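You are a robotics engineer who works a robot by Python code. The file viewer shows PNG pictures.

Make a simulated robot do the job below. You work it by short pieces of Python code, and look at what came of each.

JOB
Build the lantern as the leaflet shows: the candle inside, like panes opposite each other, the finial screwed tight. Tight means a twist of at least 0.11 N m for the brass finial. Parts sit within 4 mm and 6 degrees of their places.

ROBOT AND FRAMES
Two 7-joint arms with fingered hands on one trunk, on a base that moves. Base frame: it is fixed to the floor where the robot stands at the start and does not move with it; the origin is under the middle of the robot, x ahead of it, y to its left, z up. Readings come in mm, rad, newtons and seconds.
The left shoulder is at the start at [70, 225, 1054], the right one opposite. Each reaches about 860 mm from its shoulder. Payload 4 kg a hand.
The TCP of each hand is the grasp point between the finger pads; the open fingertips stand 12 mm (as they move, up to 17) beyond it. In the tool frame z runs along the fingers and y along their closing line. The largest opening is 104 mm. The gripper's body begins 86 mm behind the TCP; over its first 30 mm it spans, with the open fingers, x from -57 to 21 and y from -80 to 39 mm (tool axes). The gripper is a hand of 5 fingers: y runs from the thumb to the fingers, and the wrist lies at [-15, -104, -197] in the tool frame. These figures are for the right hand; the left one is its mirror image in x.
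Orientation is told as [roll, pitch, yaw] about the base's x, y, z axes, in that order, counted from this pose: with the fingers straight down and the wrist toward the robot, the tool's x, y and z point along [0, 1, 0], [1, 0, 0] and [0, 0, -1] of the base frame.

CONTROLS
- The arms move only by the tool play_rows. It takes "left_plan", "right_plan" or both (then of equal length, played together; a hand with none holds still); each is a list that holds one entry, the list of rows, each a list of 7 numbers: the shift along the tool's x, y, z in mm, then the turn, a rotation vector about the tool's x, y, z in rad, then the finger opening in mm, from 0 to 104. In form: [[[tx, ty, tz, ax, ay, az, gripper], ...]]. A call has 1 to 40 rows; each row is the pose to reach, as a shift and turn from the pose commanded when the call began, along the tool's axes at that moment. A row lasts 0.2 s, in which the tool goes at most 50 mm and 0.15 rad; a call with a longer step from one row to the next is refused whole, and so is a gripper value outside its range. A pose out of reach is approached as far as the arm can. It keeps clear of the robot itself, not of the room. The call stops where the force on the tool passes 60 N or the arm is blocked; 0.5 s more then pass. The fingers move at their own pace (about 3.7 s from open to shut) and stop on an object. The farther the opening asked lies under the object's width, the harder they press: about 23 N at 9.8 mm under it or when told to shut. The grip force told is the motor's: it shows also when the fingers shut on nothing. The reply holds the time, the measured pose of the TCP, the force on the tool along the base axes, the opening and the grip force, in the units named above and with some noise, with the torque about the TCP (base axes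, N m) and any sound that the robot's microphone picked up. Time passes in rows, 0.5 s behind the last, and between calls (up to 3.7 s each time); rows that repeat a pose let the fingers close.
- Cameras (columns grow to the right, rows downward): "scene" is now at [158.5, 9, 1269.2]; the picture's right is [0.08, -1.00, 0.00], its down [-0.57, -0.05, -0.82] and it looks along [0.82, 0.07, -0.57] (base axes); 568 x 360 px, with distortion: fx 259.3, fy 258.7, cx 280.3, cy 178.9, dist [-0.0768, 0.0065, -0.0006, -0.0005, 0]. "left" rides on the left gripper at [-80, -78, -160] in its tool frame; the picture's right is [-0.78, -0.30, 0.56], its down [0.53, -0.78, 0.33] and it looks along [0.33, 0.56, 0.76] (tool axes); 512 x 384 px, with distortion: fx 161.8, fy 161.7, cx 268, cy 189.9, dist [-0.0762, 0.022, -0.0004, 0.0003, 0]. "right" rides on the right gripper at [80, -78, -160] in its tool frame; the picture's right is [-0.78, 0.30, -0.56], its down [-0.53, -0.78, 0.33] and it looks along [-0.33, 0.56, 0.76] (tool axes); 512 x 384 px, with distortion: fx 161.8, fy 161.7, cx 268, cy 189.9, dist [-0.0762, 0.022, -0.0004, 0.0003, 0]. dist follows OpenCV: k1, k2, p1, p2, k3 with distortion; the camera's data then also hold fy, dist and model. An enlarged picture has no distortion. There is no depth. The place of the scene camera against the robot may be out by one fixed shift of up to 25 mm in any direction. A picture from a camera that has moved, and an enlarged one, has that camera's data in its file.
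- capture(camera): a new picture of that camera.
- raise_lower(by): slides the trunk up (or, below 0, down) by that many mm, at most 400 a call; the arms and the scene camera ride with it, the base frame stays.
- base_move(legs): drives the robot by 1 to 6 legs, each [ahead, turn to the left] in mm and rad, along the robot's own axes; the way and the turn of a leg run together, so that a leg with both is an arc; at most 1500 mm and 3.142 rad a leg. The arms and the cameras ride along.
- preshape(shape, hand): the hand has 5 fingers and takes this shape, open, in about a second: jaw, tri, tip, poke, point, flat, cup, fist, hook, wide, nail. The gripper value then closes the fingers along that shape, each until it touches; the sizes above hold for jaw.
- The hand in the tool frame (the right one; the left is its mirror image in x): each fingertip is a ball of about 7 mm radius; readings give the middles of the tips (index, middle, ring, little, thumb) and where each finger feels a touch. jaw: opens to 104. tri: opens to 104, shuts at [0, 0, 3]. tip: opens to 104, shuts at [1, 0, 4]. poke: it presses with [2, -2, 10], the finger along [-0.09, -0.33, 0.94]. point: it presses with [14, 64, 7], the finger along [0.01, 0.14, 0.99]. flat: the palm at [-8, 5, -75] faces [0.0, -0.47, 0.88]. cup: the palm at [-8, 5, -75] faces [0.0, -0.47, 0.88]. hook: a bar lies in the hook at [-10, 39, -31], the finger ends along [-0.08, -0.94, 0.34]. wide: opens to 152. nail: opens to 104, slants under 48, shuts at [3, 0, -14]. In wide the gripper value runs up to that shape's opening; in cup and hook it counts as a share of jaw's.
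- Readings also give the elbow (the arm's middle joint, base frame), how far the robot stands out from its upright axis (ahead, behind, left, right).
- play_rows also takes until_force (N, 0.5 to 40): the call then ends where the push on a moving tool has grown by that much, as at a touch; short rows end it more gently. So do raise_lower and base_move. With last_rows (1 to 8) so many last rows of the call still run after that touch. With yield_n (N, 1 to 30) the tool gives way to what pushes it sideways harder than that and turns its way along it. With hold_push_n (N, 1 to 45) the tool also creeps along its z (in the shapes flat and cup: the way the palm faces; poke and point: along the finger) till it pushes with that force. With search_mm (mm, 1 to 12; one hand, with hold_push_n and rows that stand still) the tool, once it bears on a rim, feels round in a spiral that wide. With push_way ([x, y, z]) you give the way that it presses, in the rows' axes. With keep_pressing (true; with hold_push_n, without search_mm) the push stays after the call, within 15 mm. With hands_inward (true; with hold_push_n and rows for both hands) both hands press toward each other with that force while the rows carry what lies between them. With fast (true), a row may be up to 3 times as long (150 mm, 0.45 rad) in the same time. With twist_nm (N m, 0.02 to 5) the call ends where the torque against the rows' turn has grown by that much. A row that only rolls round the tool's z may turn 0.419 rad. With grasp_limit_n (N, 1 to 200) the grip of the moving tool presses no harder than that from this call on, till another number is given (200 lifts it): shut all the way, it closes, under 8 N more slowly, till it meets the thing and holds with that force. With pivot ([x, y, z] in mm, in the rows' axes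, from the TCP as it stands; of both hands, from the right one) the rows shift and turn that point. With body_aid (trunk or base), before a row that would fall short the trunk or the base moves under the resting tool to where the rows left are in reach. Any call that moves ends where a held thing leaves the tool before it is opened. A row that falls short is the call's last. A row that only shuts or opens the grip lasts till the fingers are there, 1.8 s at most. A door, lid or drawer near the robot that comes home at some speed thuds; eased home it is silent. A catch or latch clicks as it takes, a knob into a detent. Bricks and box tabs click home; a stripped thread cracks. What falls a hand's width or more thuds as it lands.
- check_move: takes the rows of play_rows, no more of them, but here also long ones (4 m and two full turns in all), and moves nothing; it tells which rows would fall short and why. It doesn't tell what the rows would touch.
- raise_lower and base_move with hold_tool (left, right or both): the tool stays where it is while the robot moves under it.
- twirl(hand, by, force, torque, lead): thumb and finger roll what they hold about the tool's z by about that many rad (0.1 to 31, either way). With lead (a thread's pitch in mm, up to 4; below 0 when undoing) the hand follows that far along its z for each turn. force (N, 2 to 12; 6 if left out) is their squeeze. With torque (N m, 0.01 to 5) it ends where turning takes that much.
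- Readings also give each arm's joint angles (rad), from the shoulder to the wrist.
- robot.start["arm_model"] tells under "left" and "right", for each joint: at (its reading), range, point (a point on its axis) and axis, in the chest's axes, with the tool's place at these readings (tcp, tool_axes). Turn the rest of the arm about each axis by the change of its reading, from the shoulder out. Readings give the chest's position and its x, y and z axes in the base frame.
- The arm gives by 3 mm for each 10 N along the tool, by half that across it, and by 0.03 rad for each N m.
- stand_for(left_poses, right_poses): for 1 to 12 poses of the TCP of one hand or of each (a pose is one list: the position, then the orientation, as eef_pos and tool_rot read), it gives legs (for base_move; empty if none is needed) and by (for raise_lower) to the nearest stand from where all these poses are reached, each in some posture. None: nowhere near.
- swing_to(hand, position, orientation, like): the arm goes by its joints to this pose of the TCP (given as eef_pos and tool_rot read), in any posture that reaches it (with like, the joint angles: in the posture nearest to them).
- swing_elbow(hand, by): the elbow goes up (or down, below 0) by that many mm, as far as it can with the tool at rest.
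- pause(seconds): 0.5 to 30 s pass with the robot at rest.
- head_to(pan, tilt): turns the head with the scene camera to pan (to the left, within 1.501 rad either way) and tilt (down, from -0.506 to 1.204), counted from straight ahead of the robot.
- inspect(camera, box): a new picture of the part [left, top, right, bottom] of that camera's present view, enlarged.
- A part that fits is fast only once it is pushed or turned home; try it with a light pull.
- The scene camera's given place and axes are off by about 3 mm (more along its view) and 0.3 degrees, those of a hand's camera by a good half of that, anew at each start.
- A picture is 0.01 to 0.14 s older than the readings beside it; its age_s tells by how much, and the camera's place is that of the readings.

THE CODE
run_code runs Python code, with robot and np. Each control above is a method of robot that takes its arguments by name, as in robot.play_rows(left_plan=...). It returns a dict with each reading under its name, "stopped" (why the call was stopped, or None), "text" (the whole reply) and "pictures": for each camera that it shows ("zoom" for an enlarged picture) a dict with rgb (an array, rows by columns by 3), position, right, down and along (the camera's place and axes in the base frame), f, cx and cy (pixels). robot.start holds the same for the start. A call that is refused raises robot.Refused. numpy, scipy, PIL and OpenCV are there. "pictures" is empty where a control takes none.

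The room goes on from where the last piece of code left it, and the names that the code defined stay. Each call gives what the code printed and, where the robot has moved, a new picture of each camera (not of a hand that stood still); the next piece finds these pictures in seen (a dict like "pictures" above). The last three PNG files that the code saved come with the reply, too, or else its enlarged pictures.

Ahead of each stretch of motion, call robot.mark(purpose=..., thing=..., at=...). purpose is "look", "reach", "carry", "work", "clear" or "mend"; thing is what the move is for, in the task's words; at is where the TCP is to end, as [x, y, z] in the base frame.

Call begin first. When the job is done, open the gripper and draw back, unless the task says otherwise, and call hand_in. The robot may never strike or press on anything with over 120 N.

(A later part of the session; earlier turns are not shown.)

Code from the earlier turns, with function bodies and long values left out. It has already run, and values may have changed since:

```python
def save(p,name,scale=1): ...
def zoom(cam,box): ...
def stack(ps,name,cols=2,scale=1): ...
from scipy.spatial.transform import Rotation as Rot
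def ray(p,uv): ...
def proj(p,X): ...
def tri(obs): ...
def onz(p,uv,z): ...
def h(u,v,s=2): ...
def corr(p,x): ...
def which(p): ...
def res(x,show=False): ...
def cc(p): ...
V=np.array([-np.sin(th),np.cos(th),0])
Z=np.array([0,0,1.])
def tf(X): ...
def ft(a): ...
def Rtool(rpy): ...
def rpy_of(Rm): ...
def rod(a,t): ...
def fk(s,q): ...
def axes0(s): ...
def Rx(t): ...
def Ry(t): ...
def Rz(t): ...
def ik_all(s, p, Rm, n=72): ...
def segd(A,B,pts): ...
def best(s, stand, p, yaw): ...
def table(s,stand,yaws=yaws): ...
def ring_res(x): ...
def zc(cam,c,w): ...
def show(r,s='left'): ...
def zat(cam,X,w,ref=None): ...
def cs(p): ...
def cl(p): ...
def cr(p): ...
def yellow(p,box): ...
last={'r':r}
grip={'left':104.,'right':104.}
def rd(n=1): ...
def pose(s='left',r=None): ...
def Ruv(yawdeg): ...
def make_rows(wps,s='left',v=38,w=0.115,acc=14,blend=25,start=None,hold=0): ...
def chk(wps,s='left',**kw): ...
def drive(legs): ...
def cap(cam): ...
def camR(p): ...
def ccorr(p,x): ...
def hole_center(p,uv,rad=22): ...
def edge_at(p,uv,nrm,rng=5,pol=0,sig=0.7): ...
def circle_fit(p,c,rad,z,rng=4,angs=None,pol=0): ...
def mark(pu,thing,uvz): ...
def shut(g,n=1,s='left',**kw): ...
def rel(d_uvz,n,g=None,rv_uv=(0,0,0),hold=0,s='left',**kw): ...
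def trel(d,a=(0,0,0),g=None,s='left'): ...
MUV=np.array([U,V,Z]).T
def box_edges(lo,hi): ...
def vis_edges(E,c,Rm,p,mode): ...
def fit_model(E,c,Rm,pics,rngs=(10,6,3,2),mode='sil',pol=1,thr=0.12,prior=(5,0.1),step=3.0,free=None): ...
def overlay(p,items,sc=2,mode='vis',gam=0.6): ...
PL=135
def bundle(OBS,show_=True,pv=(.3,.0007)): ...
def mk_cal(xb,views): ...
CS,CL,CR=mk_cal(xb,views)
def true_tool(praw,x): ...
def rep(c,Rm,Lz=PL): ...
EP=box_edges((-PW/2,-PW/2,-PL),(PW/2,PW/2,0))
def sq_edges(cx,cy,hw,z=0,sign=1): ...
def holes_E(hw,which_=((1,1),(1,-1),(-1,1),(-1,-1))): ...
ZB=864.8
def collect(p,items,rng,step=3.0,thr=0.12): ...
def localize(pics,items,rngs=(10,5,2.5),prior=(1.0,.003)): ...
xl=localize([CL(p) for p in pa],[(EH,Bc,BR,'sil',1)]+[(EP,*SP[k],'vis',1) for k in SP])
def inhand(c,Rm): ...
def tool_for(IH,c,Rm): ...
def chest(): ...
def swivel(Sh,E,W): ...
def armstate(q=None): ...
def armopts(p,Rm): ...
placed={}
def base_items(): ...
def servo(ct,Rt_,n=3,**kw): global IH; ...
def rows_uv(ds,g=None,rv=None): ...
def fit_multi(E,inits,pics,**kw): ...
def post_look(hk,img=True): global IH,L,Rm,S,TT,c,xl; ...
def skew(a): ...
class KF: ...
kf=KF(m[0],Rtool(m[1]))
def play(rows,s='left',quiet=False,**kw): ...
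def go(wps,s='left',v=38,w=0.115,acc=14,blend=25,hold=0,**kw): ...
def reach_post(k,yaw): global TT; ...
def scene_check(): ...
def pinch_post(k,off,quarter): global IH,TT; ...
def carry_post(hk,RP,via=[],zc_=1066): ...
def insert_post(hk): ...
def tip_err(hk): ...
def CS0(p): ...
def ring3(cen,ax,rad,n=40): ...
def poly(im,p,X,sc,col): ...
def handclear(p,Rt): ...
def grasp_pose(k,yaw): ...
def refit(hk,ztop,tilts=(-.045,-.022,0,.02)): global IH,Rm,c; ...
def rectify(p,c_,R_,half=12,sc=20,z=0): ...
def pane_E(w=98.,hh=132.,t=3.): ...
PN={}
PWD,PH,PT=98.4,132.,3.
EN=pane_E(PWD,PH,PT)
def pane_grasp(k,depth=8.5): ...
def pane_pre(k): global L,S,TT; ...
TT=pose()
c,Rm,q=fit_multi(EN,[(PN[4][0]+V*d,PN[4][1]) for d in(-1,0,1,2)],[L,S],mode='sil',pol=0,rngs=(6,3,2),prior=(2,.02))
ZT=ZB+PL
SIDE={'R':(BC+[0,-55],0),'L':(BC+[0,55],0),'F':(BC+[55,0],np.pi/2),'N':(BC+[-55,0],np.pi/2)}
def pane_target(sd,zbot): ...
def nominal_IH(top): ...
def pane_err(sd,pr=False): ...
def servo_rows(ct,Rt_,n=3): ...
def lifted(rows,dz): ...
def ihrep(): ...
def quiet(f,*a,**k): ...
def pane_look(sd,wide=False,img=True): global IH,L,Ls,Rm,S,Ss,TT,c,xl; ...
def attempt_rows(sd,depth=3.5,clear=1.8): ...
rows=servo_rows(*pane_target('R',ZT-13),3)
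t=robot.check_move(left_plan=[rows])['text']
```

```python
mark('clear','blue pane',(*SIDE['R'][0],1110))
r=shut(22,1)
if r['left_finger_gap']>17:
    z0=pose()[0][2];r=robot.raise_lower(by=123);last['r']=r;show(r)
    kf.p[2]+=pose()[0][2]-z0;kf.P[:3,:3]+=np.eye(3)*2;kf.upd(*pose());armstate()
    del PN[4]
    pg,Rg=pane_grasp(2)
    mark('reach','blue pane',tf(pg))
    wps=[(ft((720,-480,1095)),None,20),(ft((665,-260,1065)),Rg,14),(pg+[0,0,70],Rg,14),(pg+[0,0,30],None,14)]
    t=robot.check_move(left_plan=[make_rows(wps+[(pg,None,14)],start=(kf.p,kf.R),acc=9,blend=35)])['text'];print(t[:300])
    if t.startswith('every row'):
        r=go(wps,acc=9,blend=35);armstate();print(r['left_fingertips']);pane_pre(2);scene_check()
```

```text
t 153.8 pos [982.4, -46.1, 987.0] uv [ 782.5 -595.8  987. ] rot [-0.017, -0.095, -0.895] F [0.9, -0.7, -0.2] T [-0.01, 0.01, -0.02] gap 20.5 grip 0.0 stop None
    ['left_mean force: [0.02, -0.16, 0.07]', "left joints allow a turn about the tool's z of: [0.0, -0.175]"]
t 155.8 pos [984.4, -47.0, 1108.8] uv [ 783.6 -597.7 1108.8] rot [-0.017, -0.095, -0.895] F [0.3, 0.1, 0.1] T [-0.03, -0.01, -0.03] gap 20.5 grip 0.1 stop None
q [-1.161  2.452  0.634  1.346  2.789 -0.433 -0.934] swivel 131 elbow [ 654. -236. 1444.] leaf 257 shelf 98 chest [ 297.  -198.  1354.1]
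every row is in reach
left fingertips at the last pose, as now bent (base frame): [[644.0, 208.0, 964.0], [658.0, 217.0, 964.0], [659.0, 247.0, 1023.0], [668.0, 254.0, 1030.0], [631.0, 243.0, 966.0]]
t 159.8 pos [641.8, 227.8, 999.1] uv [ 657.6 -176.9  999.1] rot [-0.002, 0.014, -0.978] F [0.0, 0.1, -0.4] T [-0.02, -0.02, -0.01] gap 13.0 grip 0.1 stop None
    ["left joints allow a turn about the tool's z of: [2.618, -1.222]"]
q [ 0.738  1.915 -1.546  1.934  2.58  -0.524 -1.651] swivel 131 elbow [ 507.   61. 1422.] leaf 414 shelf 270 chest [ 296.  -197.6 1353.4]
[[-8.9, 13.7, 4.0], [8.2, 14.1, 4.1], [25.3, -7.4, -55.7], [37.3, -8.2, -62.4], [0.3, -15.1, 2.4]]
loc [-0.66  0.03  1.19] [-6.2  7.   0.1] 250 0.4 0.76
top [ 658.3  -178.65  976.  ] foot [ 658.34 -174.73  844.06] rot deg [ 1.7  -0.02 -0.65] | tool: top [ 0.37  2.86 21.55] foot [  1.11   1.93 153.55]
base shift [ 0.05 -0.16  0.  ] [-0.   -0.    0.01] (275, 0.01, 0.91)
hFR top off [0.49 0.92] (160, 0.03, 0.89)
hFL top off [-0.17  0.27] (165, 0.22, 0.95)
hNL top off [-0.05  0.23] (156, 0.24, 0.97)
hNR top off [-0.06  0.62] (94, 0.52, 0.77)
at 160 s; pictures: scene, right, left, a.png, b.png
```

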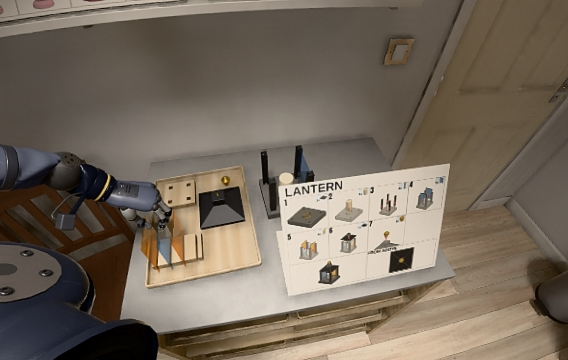

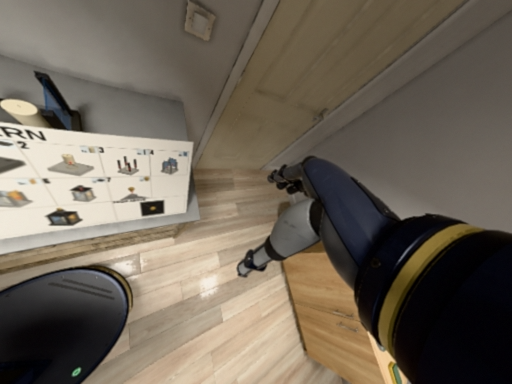

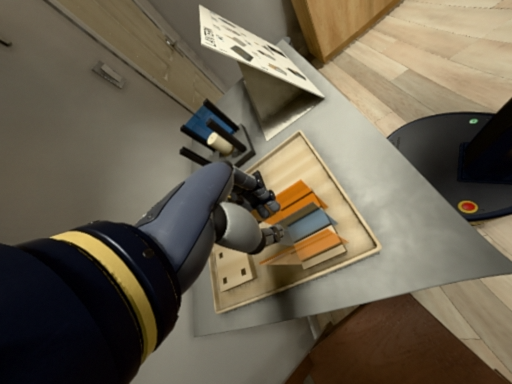

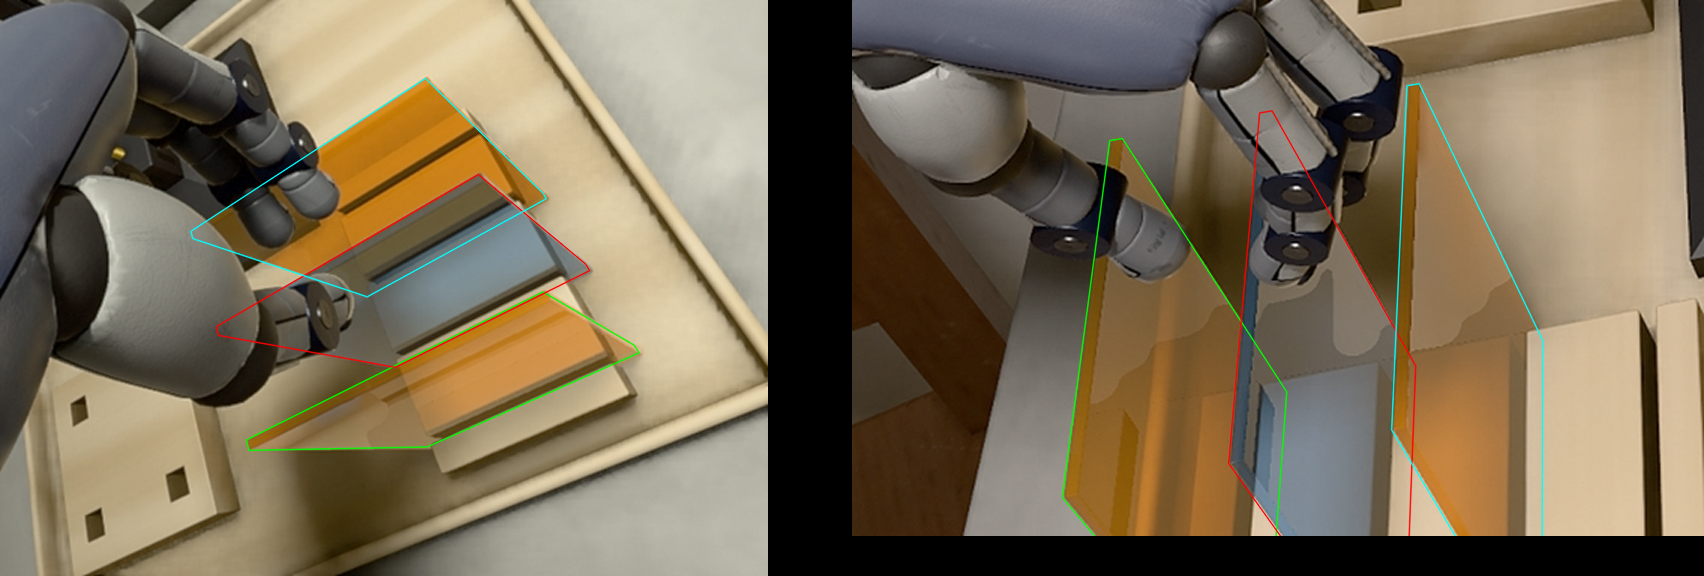

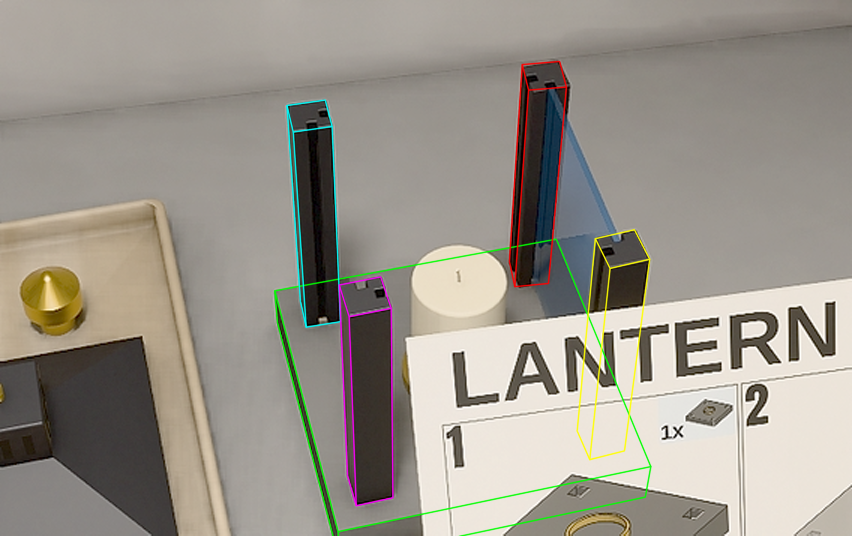

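```python
def grip_pane(k):
    global r
    o=TT[1].T@(PN[k][0]-TT[0]);dz=o[2]+10
    r=play([[float(o[0]*f),float((o[1]+.3)*f),float(dz*t),0,0,0,14.] for f,t in ((.8,.14),(1,.42),(1,.72),(1,.93),(1,1))])
    if np.linalg.norm(r['left_contact_force'])<2.5 and not any(r.get('left_touch') or []):
        r=shut(0,4,grasp_limit_n=7);print(r['left_fingertips'])
        if r['left_grip_force']<5.5: r=shut(0,3)
        return sum(t is not None for t in r['left_touch'])==3 and r['left_grip_force']>5.5
    return False
ok=grip_pane(2)
def nominal_IH(top,rot=(3.5,.5,1.5)): return (np.array(top,float),Rot.from_rotvec(np.radians(rot)).as_matrix()@Ruv(-90).T@MUV)
IH=nominal_IH([0,0.3,-10])
pt,Rt=tool_for(IH,*pane_target('L',ZT+16));print(tf(pt),rpy_of(Rt),handclear(pt,Rt))
wps=[(kf.p+[0,0,80]-V*2,None,None),(kf.p+[0,0,165]-V*2,None,None),(ft((730,-380,pt[2])),Rt,None),(pt,None,None),(pt-[0,0,8],None,None)]
rows=make_rows(wps,start=(kf.p,kf.R),acc=8,blend=18);print(len(rows))
ex=[make_rows([(pt-[0,0,z],Rt,None)],start=(kf.p,kf.R))[-1] for z in(40,80,120,152)]
t=robot.check_move(left_plan=[rows+ex])['text'];print(ok,t)
```

```text
t 161.3 pos [642.9, 226.1, 967.6] uv [ 657.6 -179.   967.6] rot [-0.001, 0.009, -0.977] F [-0.9, 2.7, 2.7] T [-0.08, -0.06, 0.05] gap 12.7 grip 0.0 stop None
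    ['left_touch: [-, [8.2, 37.4, -9.2], -, -, -]', "left joints allow a turn about the tool's z of: [2.793, -1.047]"]
[ 782.813 -484.812 1137.801] [-0.01  -0.061 -0.941] {'neck': 201, 'cam': 207, 'thumb': 167, 'shelf': 38, 'camshelf': 140}
19
False every row is in reach
left fingertips at the last pose, as now bent (base frame): [[920.0, 29.0, 983.0], [933.0, 41.0, 983.0], [933.0, 69.0, 1040.0], [942.0, 77.0, 1047.0], [910.0, 58.0, 982.0]]
at 161 s; pictures: scene, left
```

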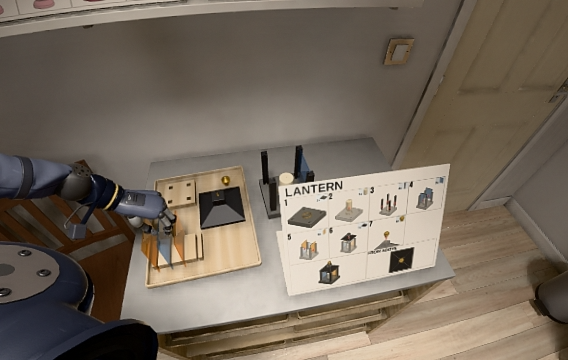

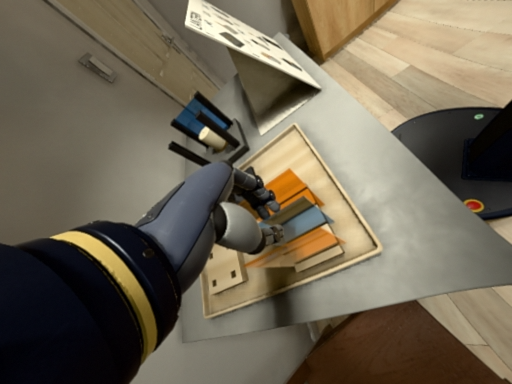

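```python
r=play([[0,-1.0,-1.0,0,0,0,0.]]*6,grasp_limit_n=7);print(r['left_fingertips'])
if r['left_grip_force']<5.5: r=shut(0,3);print(r['left_fingertips'])
p0,Rs=pose();L=CL(zat('left',p0-[0,0,35],150));S=CS(zat('scene',ft((660,-195,920)),115))
for k in PN:
    c1,R1,q=fit_model(EN,*PN[k],[S],mode='sil',pol=0,rngs=(5,3,2),free=[1,3,.05,.03,.001,.01]);print(k,q,tf(c1-PN[k][0]).round(2))
stack([overlay(p,[(EN,*PN[k]) for k in PN],1.5,gam=.8,mode='sil') for p in(L,S)],'a.png')
```

```text
t 163.0 pos [643.2, 226.0, 967.9] uv [ 657.8 -179.2  967.9] rot [-0.002, 0.015, -0.979] F [-0.7, 0.0, 0.3] T [-0.03, -0.03, 0.02] gap 0.0 grip 7.5 stop None
    ['left_mean force: [-0.15, -0.03, 0.25]', 'left_touch: [[-8.8, 1.8, 4.2], [8.7, 2.3, 4.2], -, -, [0.2, -1.0, 2.7]]', "left joints allow a turn about the tool's z of: [2.618, -1.047]"]
[[-8.6, 7.0, 3.9], [8.8, 6.9, 3.9], [24.5, -7.2, -62.7], [36.4, -7.4, -67.2], [0.3, -7.5, 2.9]]
1 (128, 0.23, 0.81) [-0.06 -0.16 -0.  ]
2 (152, 0.24, 0.87) [ 0.65 -1.66 -0.  ]
3 (137, 0.22, 0.88) [11.26  0.11  0.  ]
at 163 s; pictures: scene, left, a.png
```

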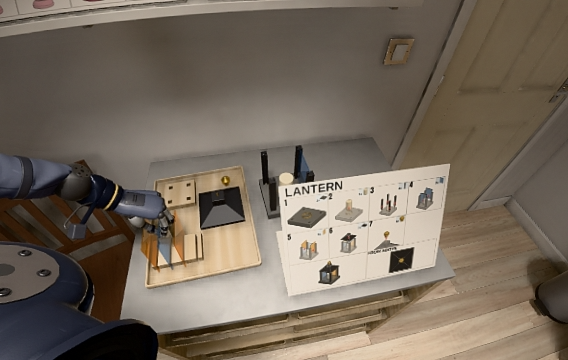

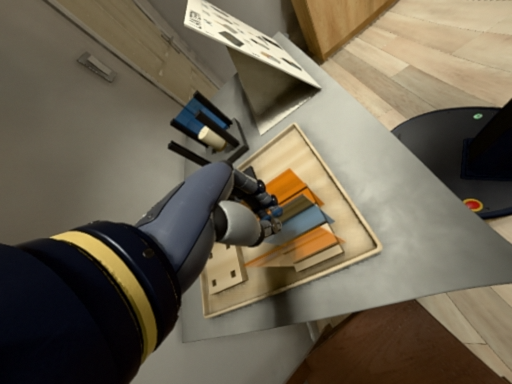

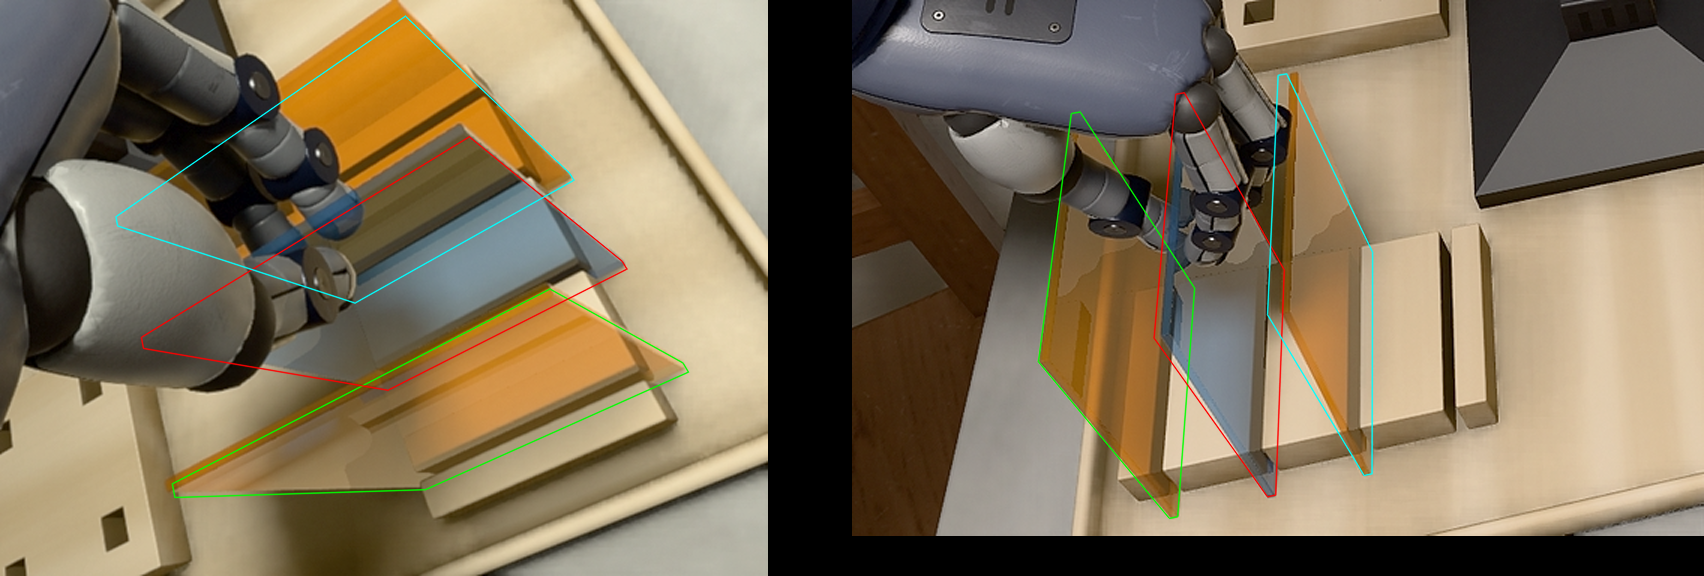

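```python
def carry_pane(sd,name,hover=8,extra=True):
    global r
    pt,Rt=tool_for(IH,*pane_target(sd,ZT+16))
    wps=[(kf.p+[0,0,80]-V*2,None,None),(kf.p+[0,0,165]-V*2,None,None),(ft((730,-370,pt[2])),Rt if sd in'LR' else Ruv(-40),None),(pt,Rt,None),(pt-[0,0,16-hover],None,None)]
    if not extra: wps=[wps[0]]+wps[2:]
    rows=make_rows(wps,start=(kf.p,kf.R),acc=8,blend=18 if extra else 35)
    ex=[make_rows([(pt-[0,0,z],Rt,None)],start=(kf.p,kf.R))[-1] for z in(40,80,120,152)]
    t=robot.check_move(left_plan=[rows+ex])['text'];print(t[:150])
    if not t.startswith('every row'): return False
    mark('carry',name,(*SIDE[sd][0],987))
    r=play(rows);armstate();return r['stopped'] is None
IH=nominal_IH([0.3,0.3,-8.5],(3.5,.3,0.5))
if carry_pane('L','blue pane'): q=pane_look('L',True);ihrep()
```

```text
every row is in reach
left fingertips at the last pose, as now bent (base frame): [[916.0, 35.0, 984.0], [930.0, 45.0, 984.0], [933.0, 69.0, 1049.0], 
t 167.1 pos [918.8, 46.2, 1132.3] uv [ 782.5 -483.7 1132.3] rot [-0.004, -0.058, -0.959] F [0.2, 0.2, -0.2] T [0.0, 0.0, 0.0] gap 0.0 grip 6.9 stop None
    ['left_touch: [[-7.2, 2.5, 3.9], [8.8, 2.5, 4.4], -, -, [0.4, -0.5, 4.1]]', "left joints allow a turn about the tool's z of: [2.269, -3.491]"]
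q [ 0.833  0.995 -0.588  1.546  1.511 -1.251 -0.517] swivel 62 elbow [ 633. -118. 1242.] leaf 296 shelf 77 chest [ 297.5 -196.1 1356.4]
loc [-0.31  0.23 -1.08] [-1.3 -0.3 -1.7] 1158 0.42 0.78
(523, 0.35, 0.93)
top [ 783.47 -481.17 1141.82] foot [ 781.79 -488.64 1010.04] rot deg [-3.24  0.73  1.31] | tool: top [ 0.81 -1.07 -8.78] foot [ -0.37  -1.24 123.22]
corner off (along, across, up) [-1.1  -5.24 10.93] [-1.13 -3.04  9.55]
in hand: top [ 0.81 -1.07 -8.78] rot [ 0.07 -0.51 -0.74] [[-7.5, 6.8, 4.0], [8.8, 6.9, 3.9]] [1.1, -6.4, 3.8]
at 167 s; pictures: scene, left, a.png
```

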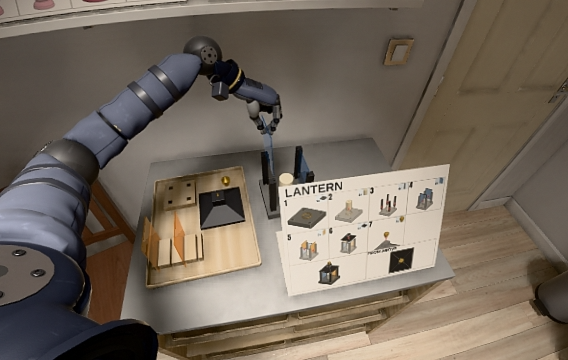

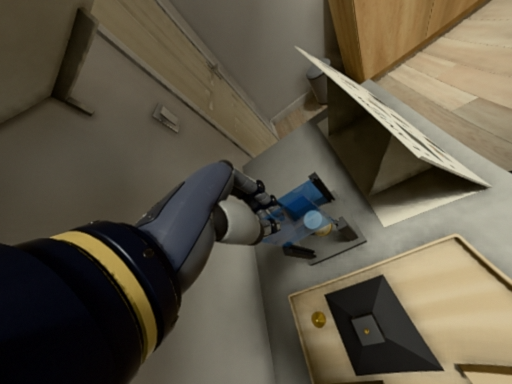

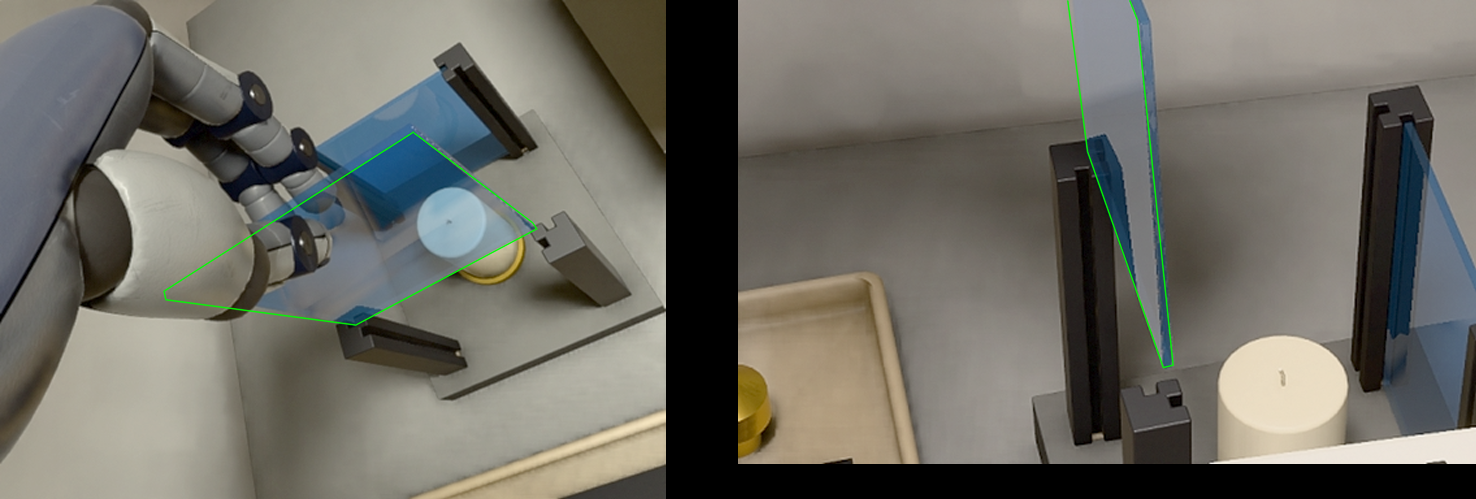

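```python
def pane_refit(sd):
    global c,Rm,IH
    foot=c-Rm[:,2]*PH;inits=[]
    for a in(-.022,0,.022):
        for b in(-.025,0,.025):
            R_=Rm@Rx(a)@Rz(b);inits.append((foot+R_[:,2]*PH,R_))
    out=[fit_model(EN,c_,R_,Ls+Ss,mode='sil',pol=0,rngs=(5,3,1.5),prior=(2,.03)) for c_,R_ in inits]
    def score(o):
        s=0
        for p in Ls+Ss:
            for A,B,k,no in vis_edges(EN,o[0],o[1],p,'sil'):
                Ln=np.linalg.norm(B-A)
                if Ln<6: continue
                for t in np.linspace(.03,.97,25):
                    X=A+(B-A)*t;uv=proj(p,[o[0]+o[1]@X,o[0]+o[1]@(X+(B-A)/Ln)])
                    if not(8<uv[0,0]<p['rgb'].shape[1]-8 and 8<uv[0,1]<p['rgb'].shape[0]-8): continue
                    tg=uv[1]-uv[0];tg/=np.linalg.norm(tg);s+=min(edge_at(p,uv[0],np.array([-tg[1],tg[0]]),1.5)[1],.6)
        return s
    sc_=[score(o) for o in out];print(np.round(sc_))
    c,Rm,q=out[int(np.argmax(sc_))];print(q);rep(c,Rm,PH);IH=inhand(c,Rm);pane_err(sd,True)
    stack([overlay(p,[(EN,c,Rm)],1.3,gam=.7,mode='sil') for p in(Ls[0],Ss[1],Ls[1],Ss[0])],'a.png');return q
q=pane_refit('L');ihrep()
```

```text
[171. 171. 169. 182. 184. 184. 189. 193. 193.]
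(532, 0.24, 0.98)
top [ 782.84 -484.19 1142.14] foot [ 782.22 -488.53 1010.22] rot deg [-1.88  0.27  1.38] | tool: top [ 0.14  1.96 -8.93] foot [  0.06  -1.33 123.03]
corner off (along, across, up) [-0.67 -5.23 10.69] [-0.7  -2.84 10.15]
in hand: top [ 0.14  1.96 -8.93] rot [ 1.43 -0.03 -0.82] [[-7.5, 6.8, 4.0], [8.8, 6.9, 3.9]] [1.1, -6.4, 3.8]
at 167 s; pictures: a.png
```

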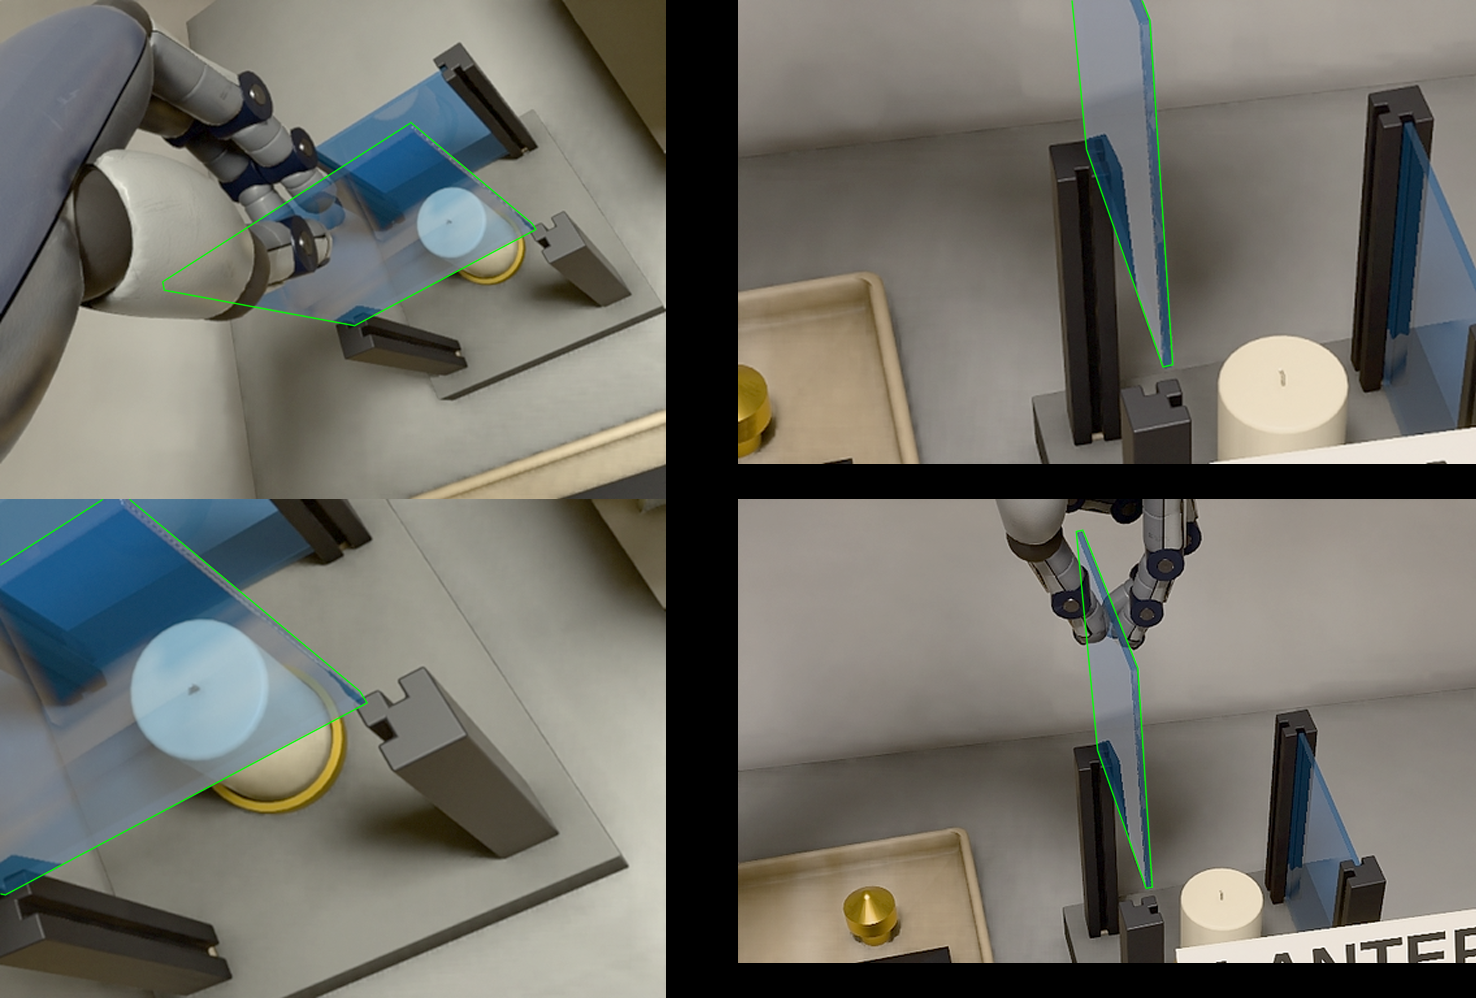

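```python
def look(sd,wide=False):
    quiet(pane_look,sd,wide);q=pane_refit(sd);ihrep();return q
r=play(servo_rows(*pane_target('L',ZT+3.2),4));q=look('L')
```

```text
t 168.2 pos [918.5, 46.5, 1125.8] uv [ 782.5 -483.3 1125.8] rot [0.003, -0.029, -0.984] F [0.0, -0.7, -0.8] T [-0.01, -0.02, -0.01] gap 0.0 grip 7.2 stop None
    ['left_touch: [[-7.9, 1.8, 4.6], [9.5, 1.9, 4.1], -, -, [1.0, -1.2, 4.8]]', "left joints allow a turn about the tool's z of: [2.269, -3.491]"]
[177. 186. 185. 180. 194. 194. 194. 193. 187.]
(525, 0.35, 0.93)
top [ 785.03 -484.38 1134.84] foot [ 785.41 -484.91 1002.84] rot deg [-0.23 -0.16 -0.22] | tool: top [ 2.21  0.91 -9.2 ] foot [  2.17  -2.37 122.76]
corner off (along, across, up) [ 2.51 -0.24  2.9 ] [ 2.51 -0.58  3.18]
in hand: top [ 2.21  0.91 -9.2 ] rot [ 1.43 -0.01 -0.74] [[-7.5, 6.8, 4.0], [8.8, 6.9, 3.9]] [1.1, -6.4, 3.8]
at 168 s; pictures: scene, left, a.png
```

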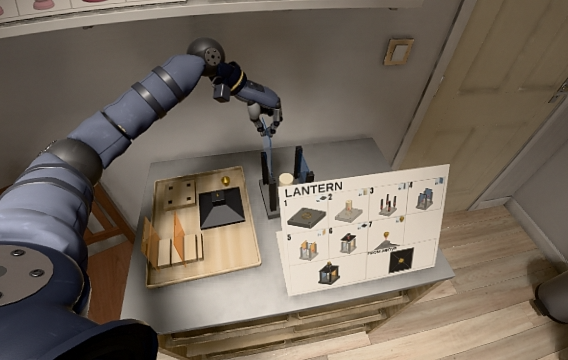

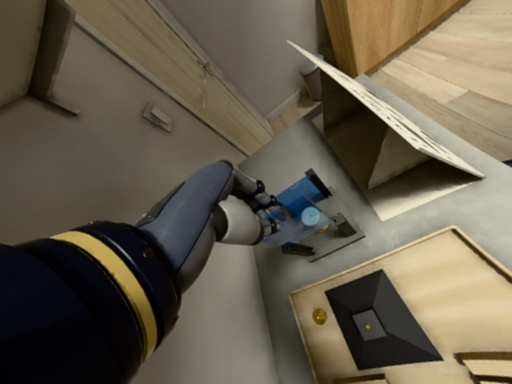

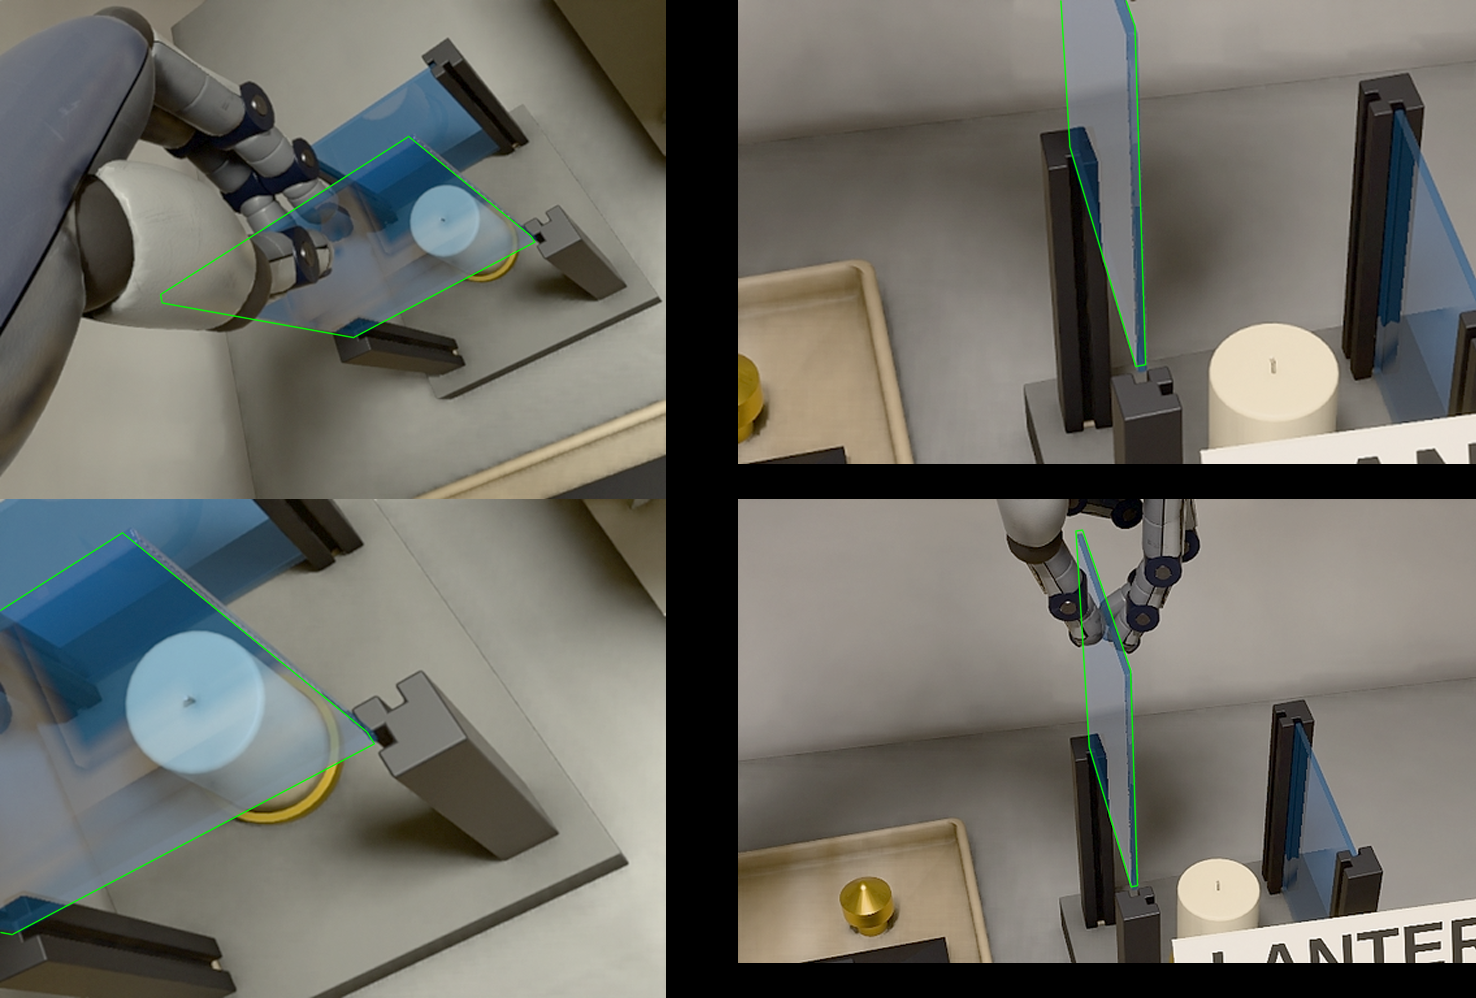

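```python
def pane_score(c_,R_):
    s=0
    for p in Ls+Ss:
        for A,B,k,no in vis_edges(EN,c_,R_,p,'sil'):
            Ln=np.linalg.norm(B-A)
            if Ln<6: continue
            for t in np.linspace(.03,.97,25):
                X=A+(B-A)*t;uv=proj(p,[c_+R_@X,c_+R_@(X+(B-A)/Ln)])
                if not(8<uv[0,0]<p['rgb'].shape[1]-8 and 8<uv[0,1]<p['rgb'].shape[0]-8): continue
                tg=uv[1]-uv[0];tg/=np.linalg.norm(tg);s+=min(edge_at(p,uv[0],np.array([-tg[1],tg[0]]),1.5)[1],.6)
    return s
def pane_refit(sd):
    global c,Rm,IH
    for stage in(0,1):
        foot=c-Rm[:,2]*PH;inits=[]
        if stage==0:
            for a in(-.022,0,.022):
                for b in(-.025,0,.025):
                    R_=Rm@Rx(a)@Rz(b);inits.append((foot+R_[:,2]*PH,R_))
        else: inits=[(c+Rm@[a,b,0],Rm) for a in(-2.2,0,2.2) for b in(-1.5,0,1.5)]
        out=[fit_model(EN,c_,R_,Ls+Ss,mode='sil',pol=0,rngs=(4,2.5,1.5),prior=(2,.03)) for c_,R_ in inits]
        sc_=[pane_score(*o[:2]) for o in out];print(np.round(sc_))
        c,Rm,q=out[int(np.argmax(sc_))]
    print(q,'loc',xl[:3].round(1));rep(c,Rm,PH);IH=inhand(c,Rm);pane_err(sd,True)
    stack([overlay(p,[(EN,c,Rm)]+[(EP,*placed[k]) for k in placed],1.3,gam=.7,mode='sil') for p in(Ls[0],Ss[1],Ls[1],Ss[0])],'a.png');return q
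q=pane_refit('L');ihrep()
```

```text
[180. 185. 185. 180. 194. 194. 184. 186. 174.]
[196. 196. 176. 194. 194. 177. 176. 176. 158.]
(546, 0.32, 0.96) loc [-0.3 -0.1  0.5]
top [ 783.45 -484.29 1135.08] foot [ 784.18 -484.78 1003.08] rot deg [-0.21 -0.32 -0.25] | tool: top [ 0.63  0.86 -9.44] foot [  0.95  -2.48 122.51]
corner off (along, across, up) [ 1.28 -0.08  3.01] [ 1.28 -0.47  3.55]
in hand: top [ 0.63  0.86 -9.44] rot [ 1.45  0.14 -0.71] [[-7.5, 6.8, 4.0], [8.8, 6.9, 3.9]] [1.1, -6.4, 3.8]
at 168 s; pictures: a.png
```

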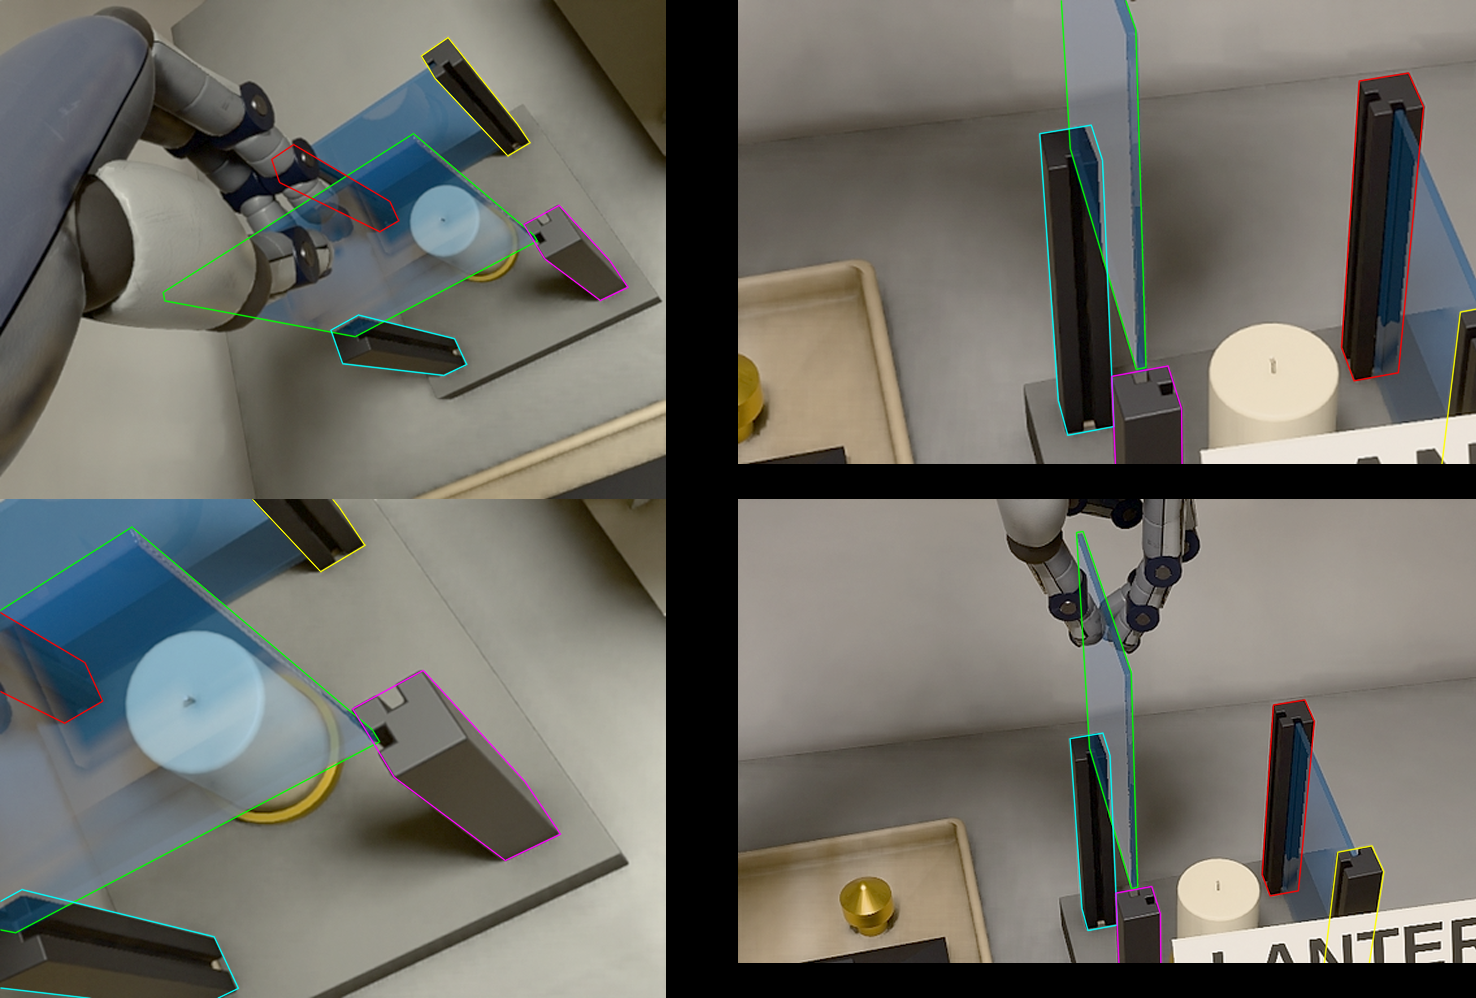

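```python
def slide_down(sd):
    global r
    ct,Rt_=pane_target(sd,ZB-0.8)
    pt,Rt=tool_for(inhand(c,Rm),ct,Rt_)
    d=pt-TT[0];a=Rot.from_matrix(TT[1].T@Rt).as_rotvec();D=-d[2]
    zs=[4,10,18]+list(np.arange(29,D-14,12))+[D-8,D-3,D]
    rows=[[float(x) for x in np.r_[kf.R.T@(np.r_[d[:2],0]*min(z/30,1)-Z*z),a*min(z/30,1),grip['left']]] for z in zs]
    r=play(rows,until_force=3);armstate();return look(sd)
r=play(attempt_rows('L',3.5));q=look('L');e=pane_err('L')
if e[:,2].max()<-2.2 and np.abs(e[:,1]).max()<1.3 and abs(r['left_contact_force'][2]+0.7)<2: slide_down('L')
```

```text
t 169.3 pos [918.2, 45.0, 1117.2] uv [ 781.4 -484.4 1117.2] rot [0.003, -0.029, -0.984] F [0.1, 0.3, -0.4] T [-0.05, 0.02, -0.01] gap 0.0 grip 7.3 stop None
    ['left_touch: [[-8.3, 2.1, 3.7], [8.5, 1.7, 4.2], -, -, [1.9, -1.5, 4.2]]', "left joints allow a turn about the tool's z of: [2.269, -3.491]"]
[196. 196. 196. 201. 201. 201. 194. 193. 200.]
[203. 202. 191. 201. 201. 179. 200. 171. 163.]
(544, 0.23, 0.97) loc [ 0.6 -0.5 -0. ]
top [ 782.05 -484.81 1126.86] foot [ 781.91 -484.78  994.86] rot deg [ 0.01  0.06 -0.06] | tool: top [ 1.5   0.72 -9.88] foot [  1.01  -3.01 122.06]
corner off (along, across, up) [-0.99 -0.25 -4.88] [-0.99 -0.32 -4.99]
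in hand: top [ 1.5   0.72 -9.88] rot [ 1.62 -0.2  -0.88] [[-7.5, 6.8, 4.0], [8.8, 6.9, 3.9]] [1.1, -6.4, 3.8]
t 175.1 pos [916.6, 45.5, 987.9] uv [ 780.3 -483.   987.9] rot [0.003, -0.028, -0.975] F [0.4, 0.5, 0.9] T [-0.02, -0.03, 0.0] gap 0.0 grip 7.2 stop None
    ['left_touch: [[-7.4, 1.1, 3.3], [9.1, 1.7, 4.9], -, -, [1.6, -1.0, 2.6]]', "left joints allow a turn about the tool's z of: [1.571, -2.443]"]
q [ 0.644  0.909 -0.665  1.396  1.466 -1.021 -0.712] swivel 67 elbow [ 611. -125. 1193.] leaf 217 shelf 205 chest [ 296.4 -197.7 1353.5]
[126. 128. 124. 134. 135. 135. 103. 106. 119.]
[129. 134. 135. 134. 135. 117. 136. 136. 137.]
(333, 0.27, 0.91) loc [-0.5  1.2  1. ]
top [ 782.76 -484.51  996.95] foot [ 780.74 -484.33  864.96] rot deg [0.07 0.88 0.72] | tool: top [ 1.37  1.69 -9.92] foot [ -0.9   -2.26 122.  ]
corner off (along, across, up) [  -2.15   -0.47 -134.09] [  -2.17    0.8  -135.59]
in hand: top [ 1.37  1.69 -9.92] rot [ 1.72 -0.97 -1.27] [[-7.9, 8.1, 2.7], [8.8, 6.9, 3.9]] [0.4, -5.7, 3.1]
at 175 s; pictures: scene, left, a.png
```

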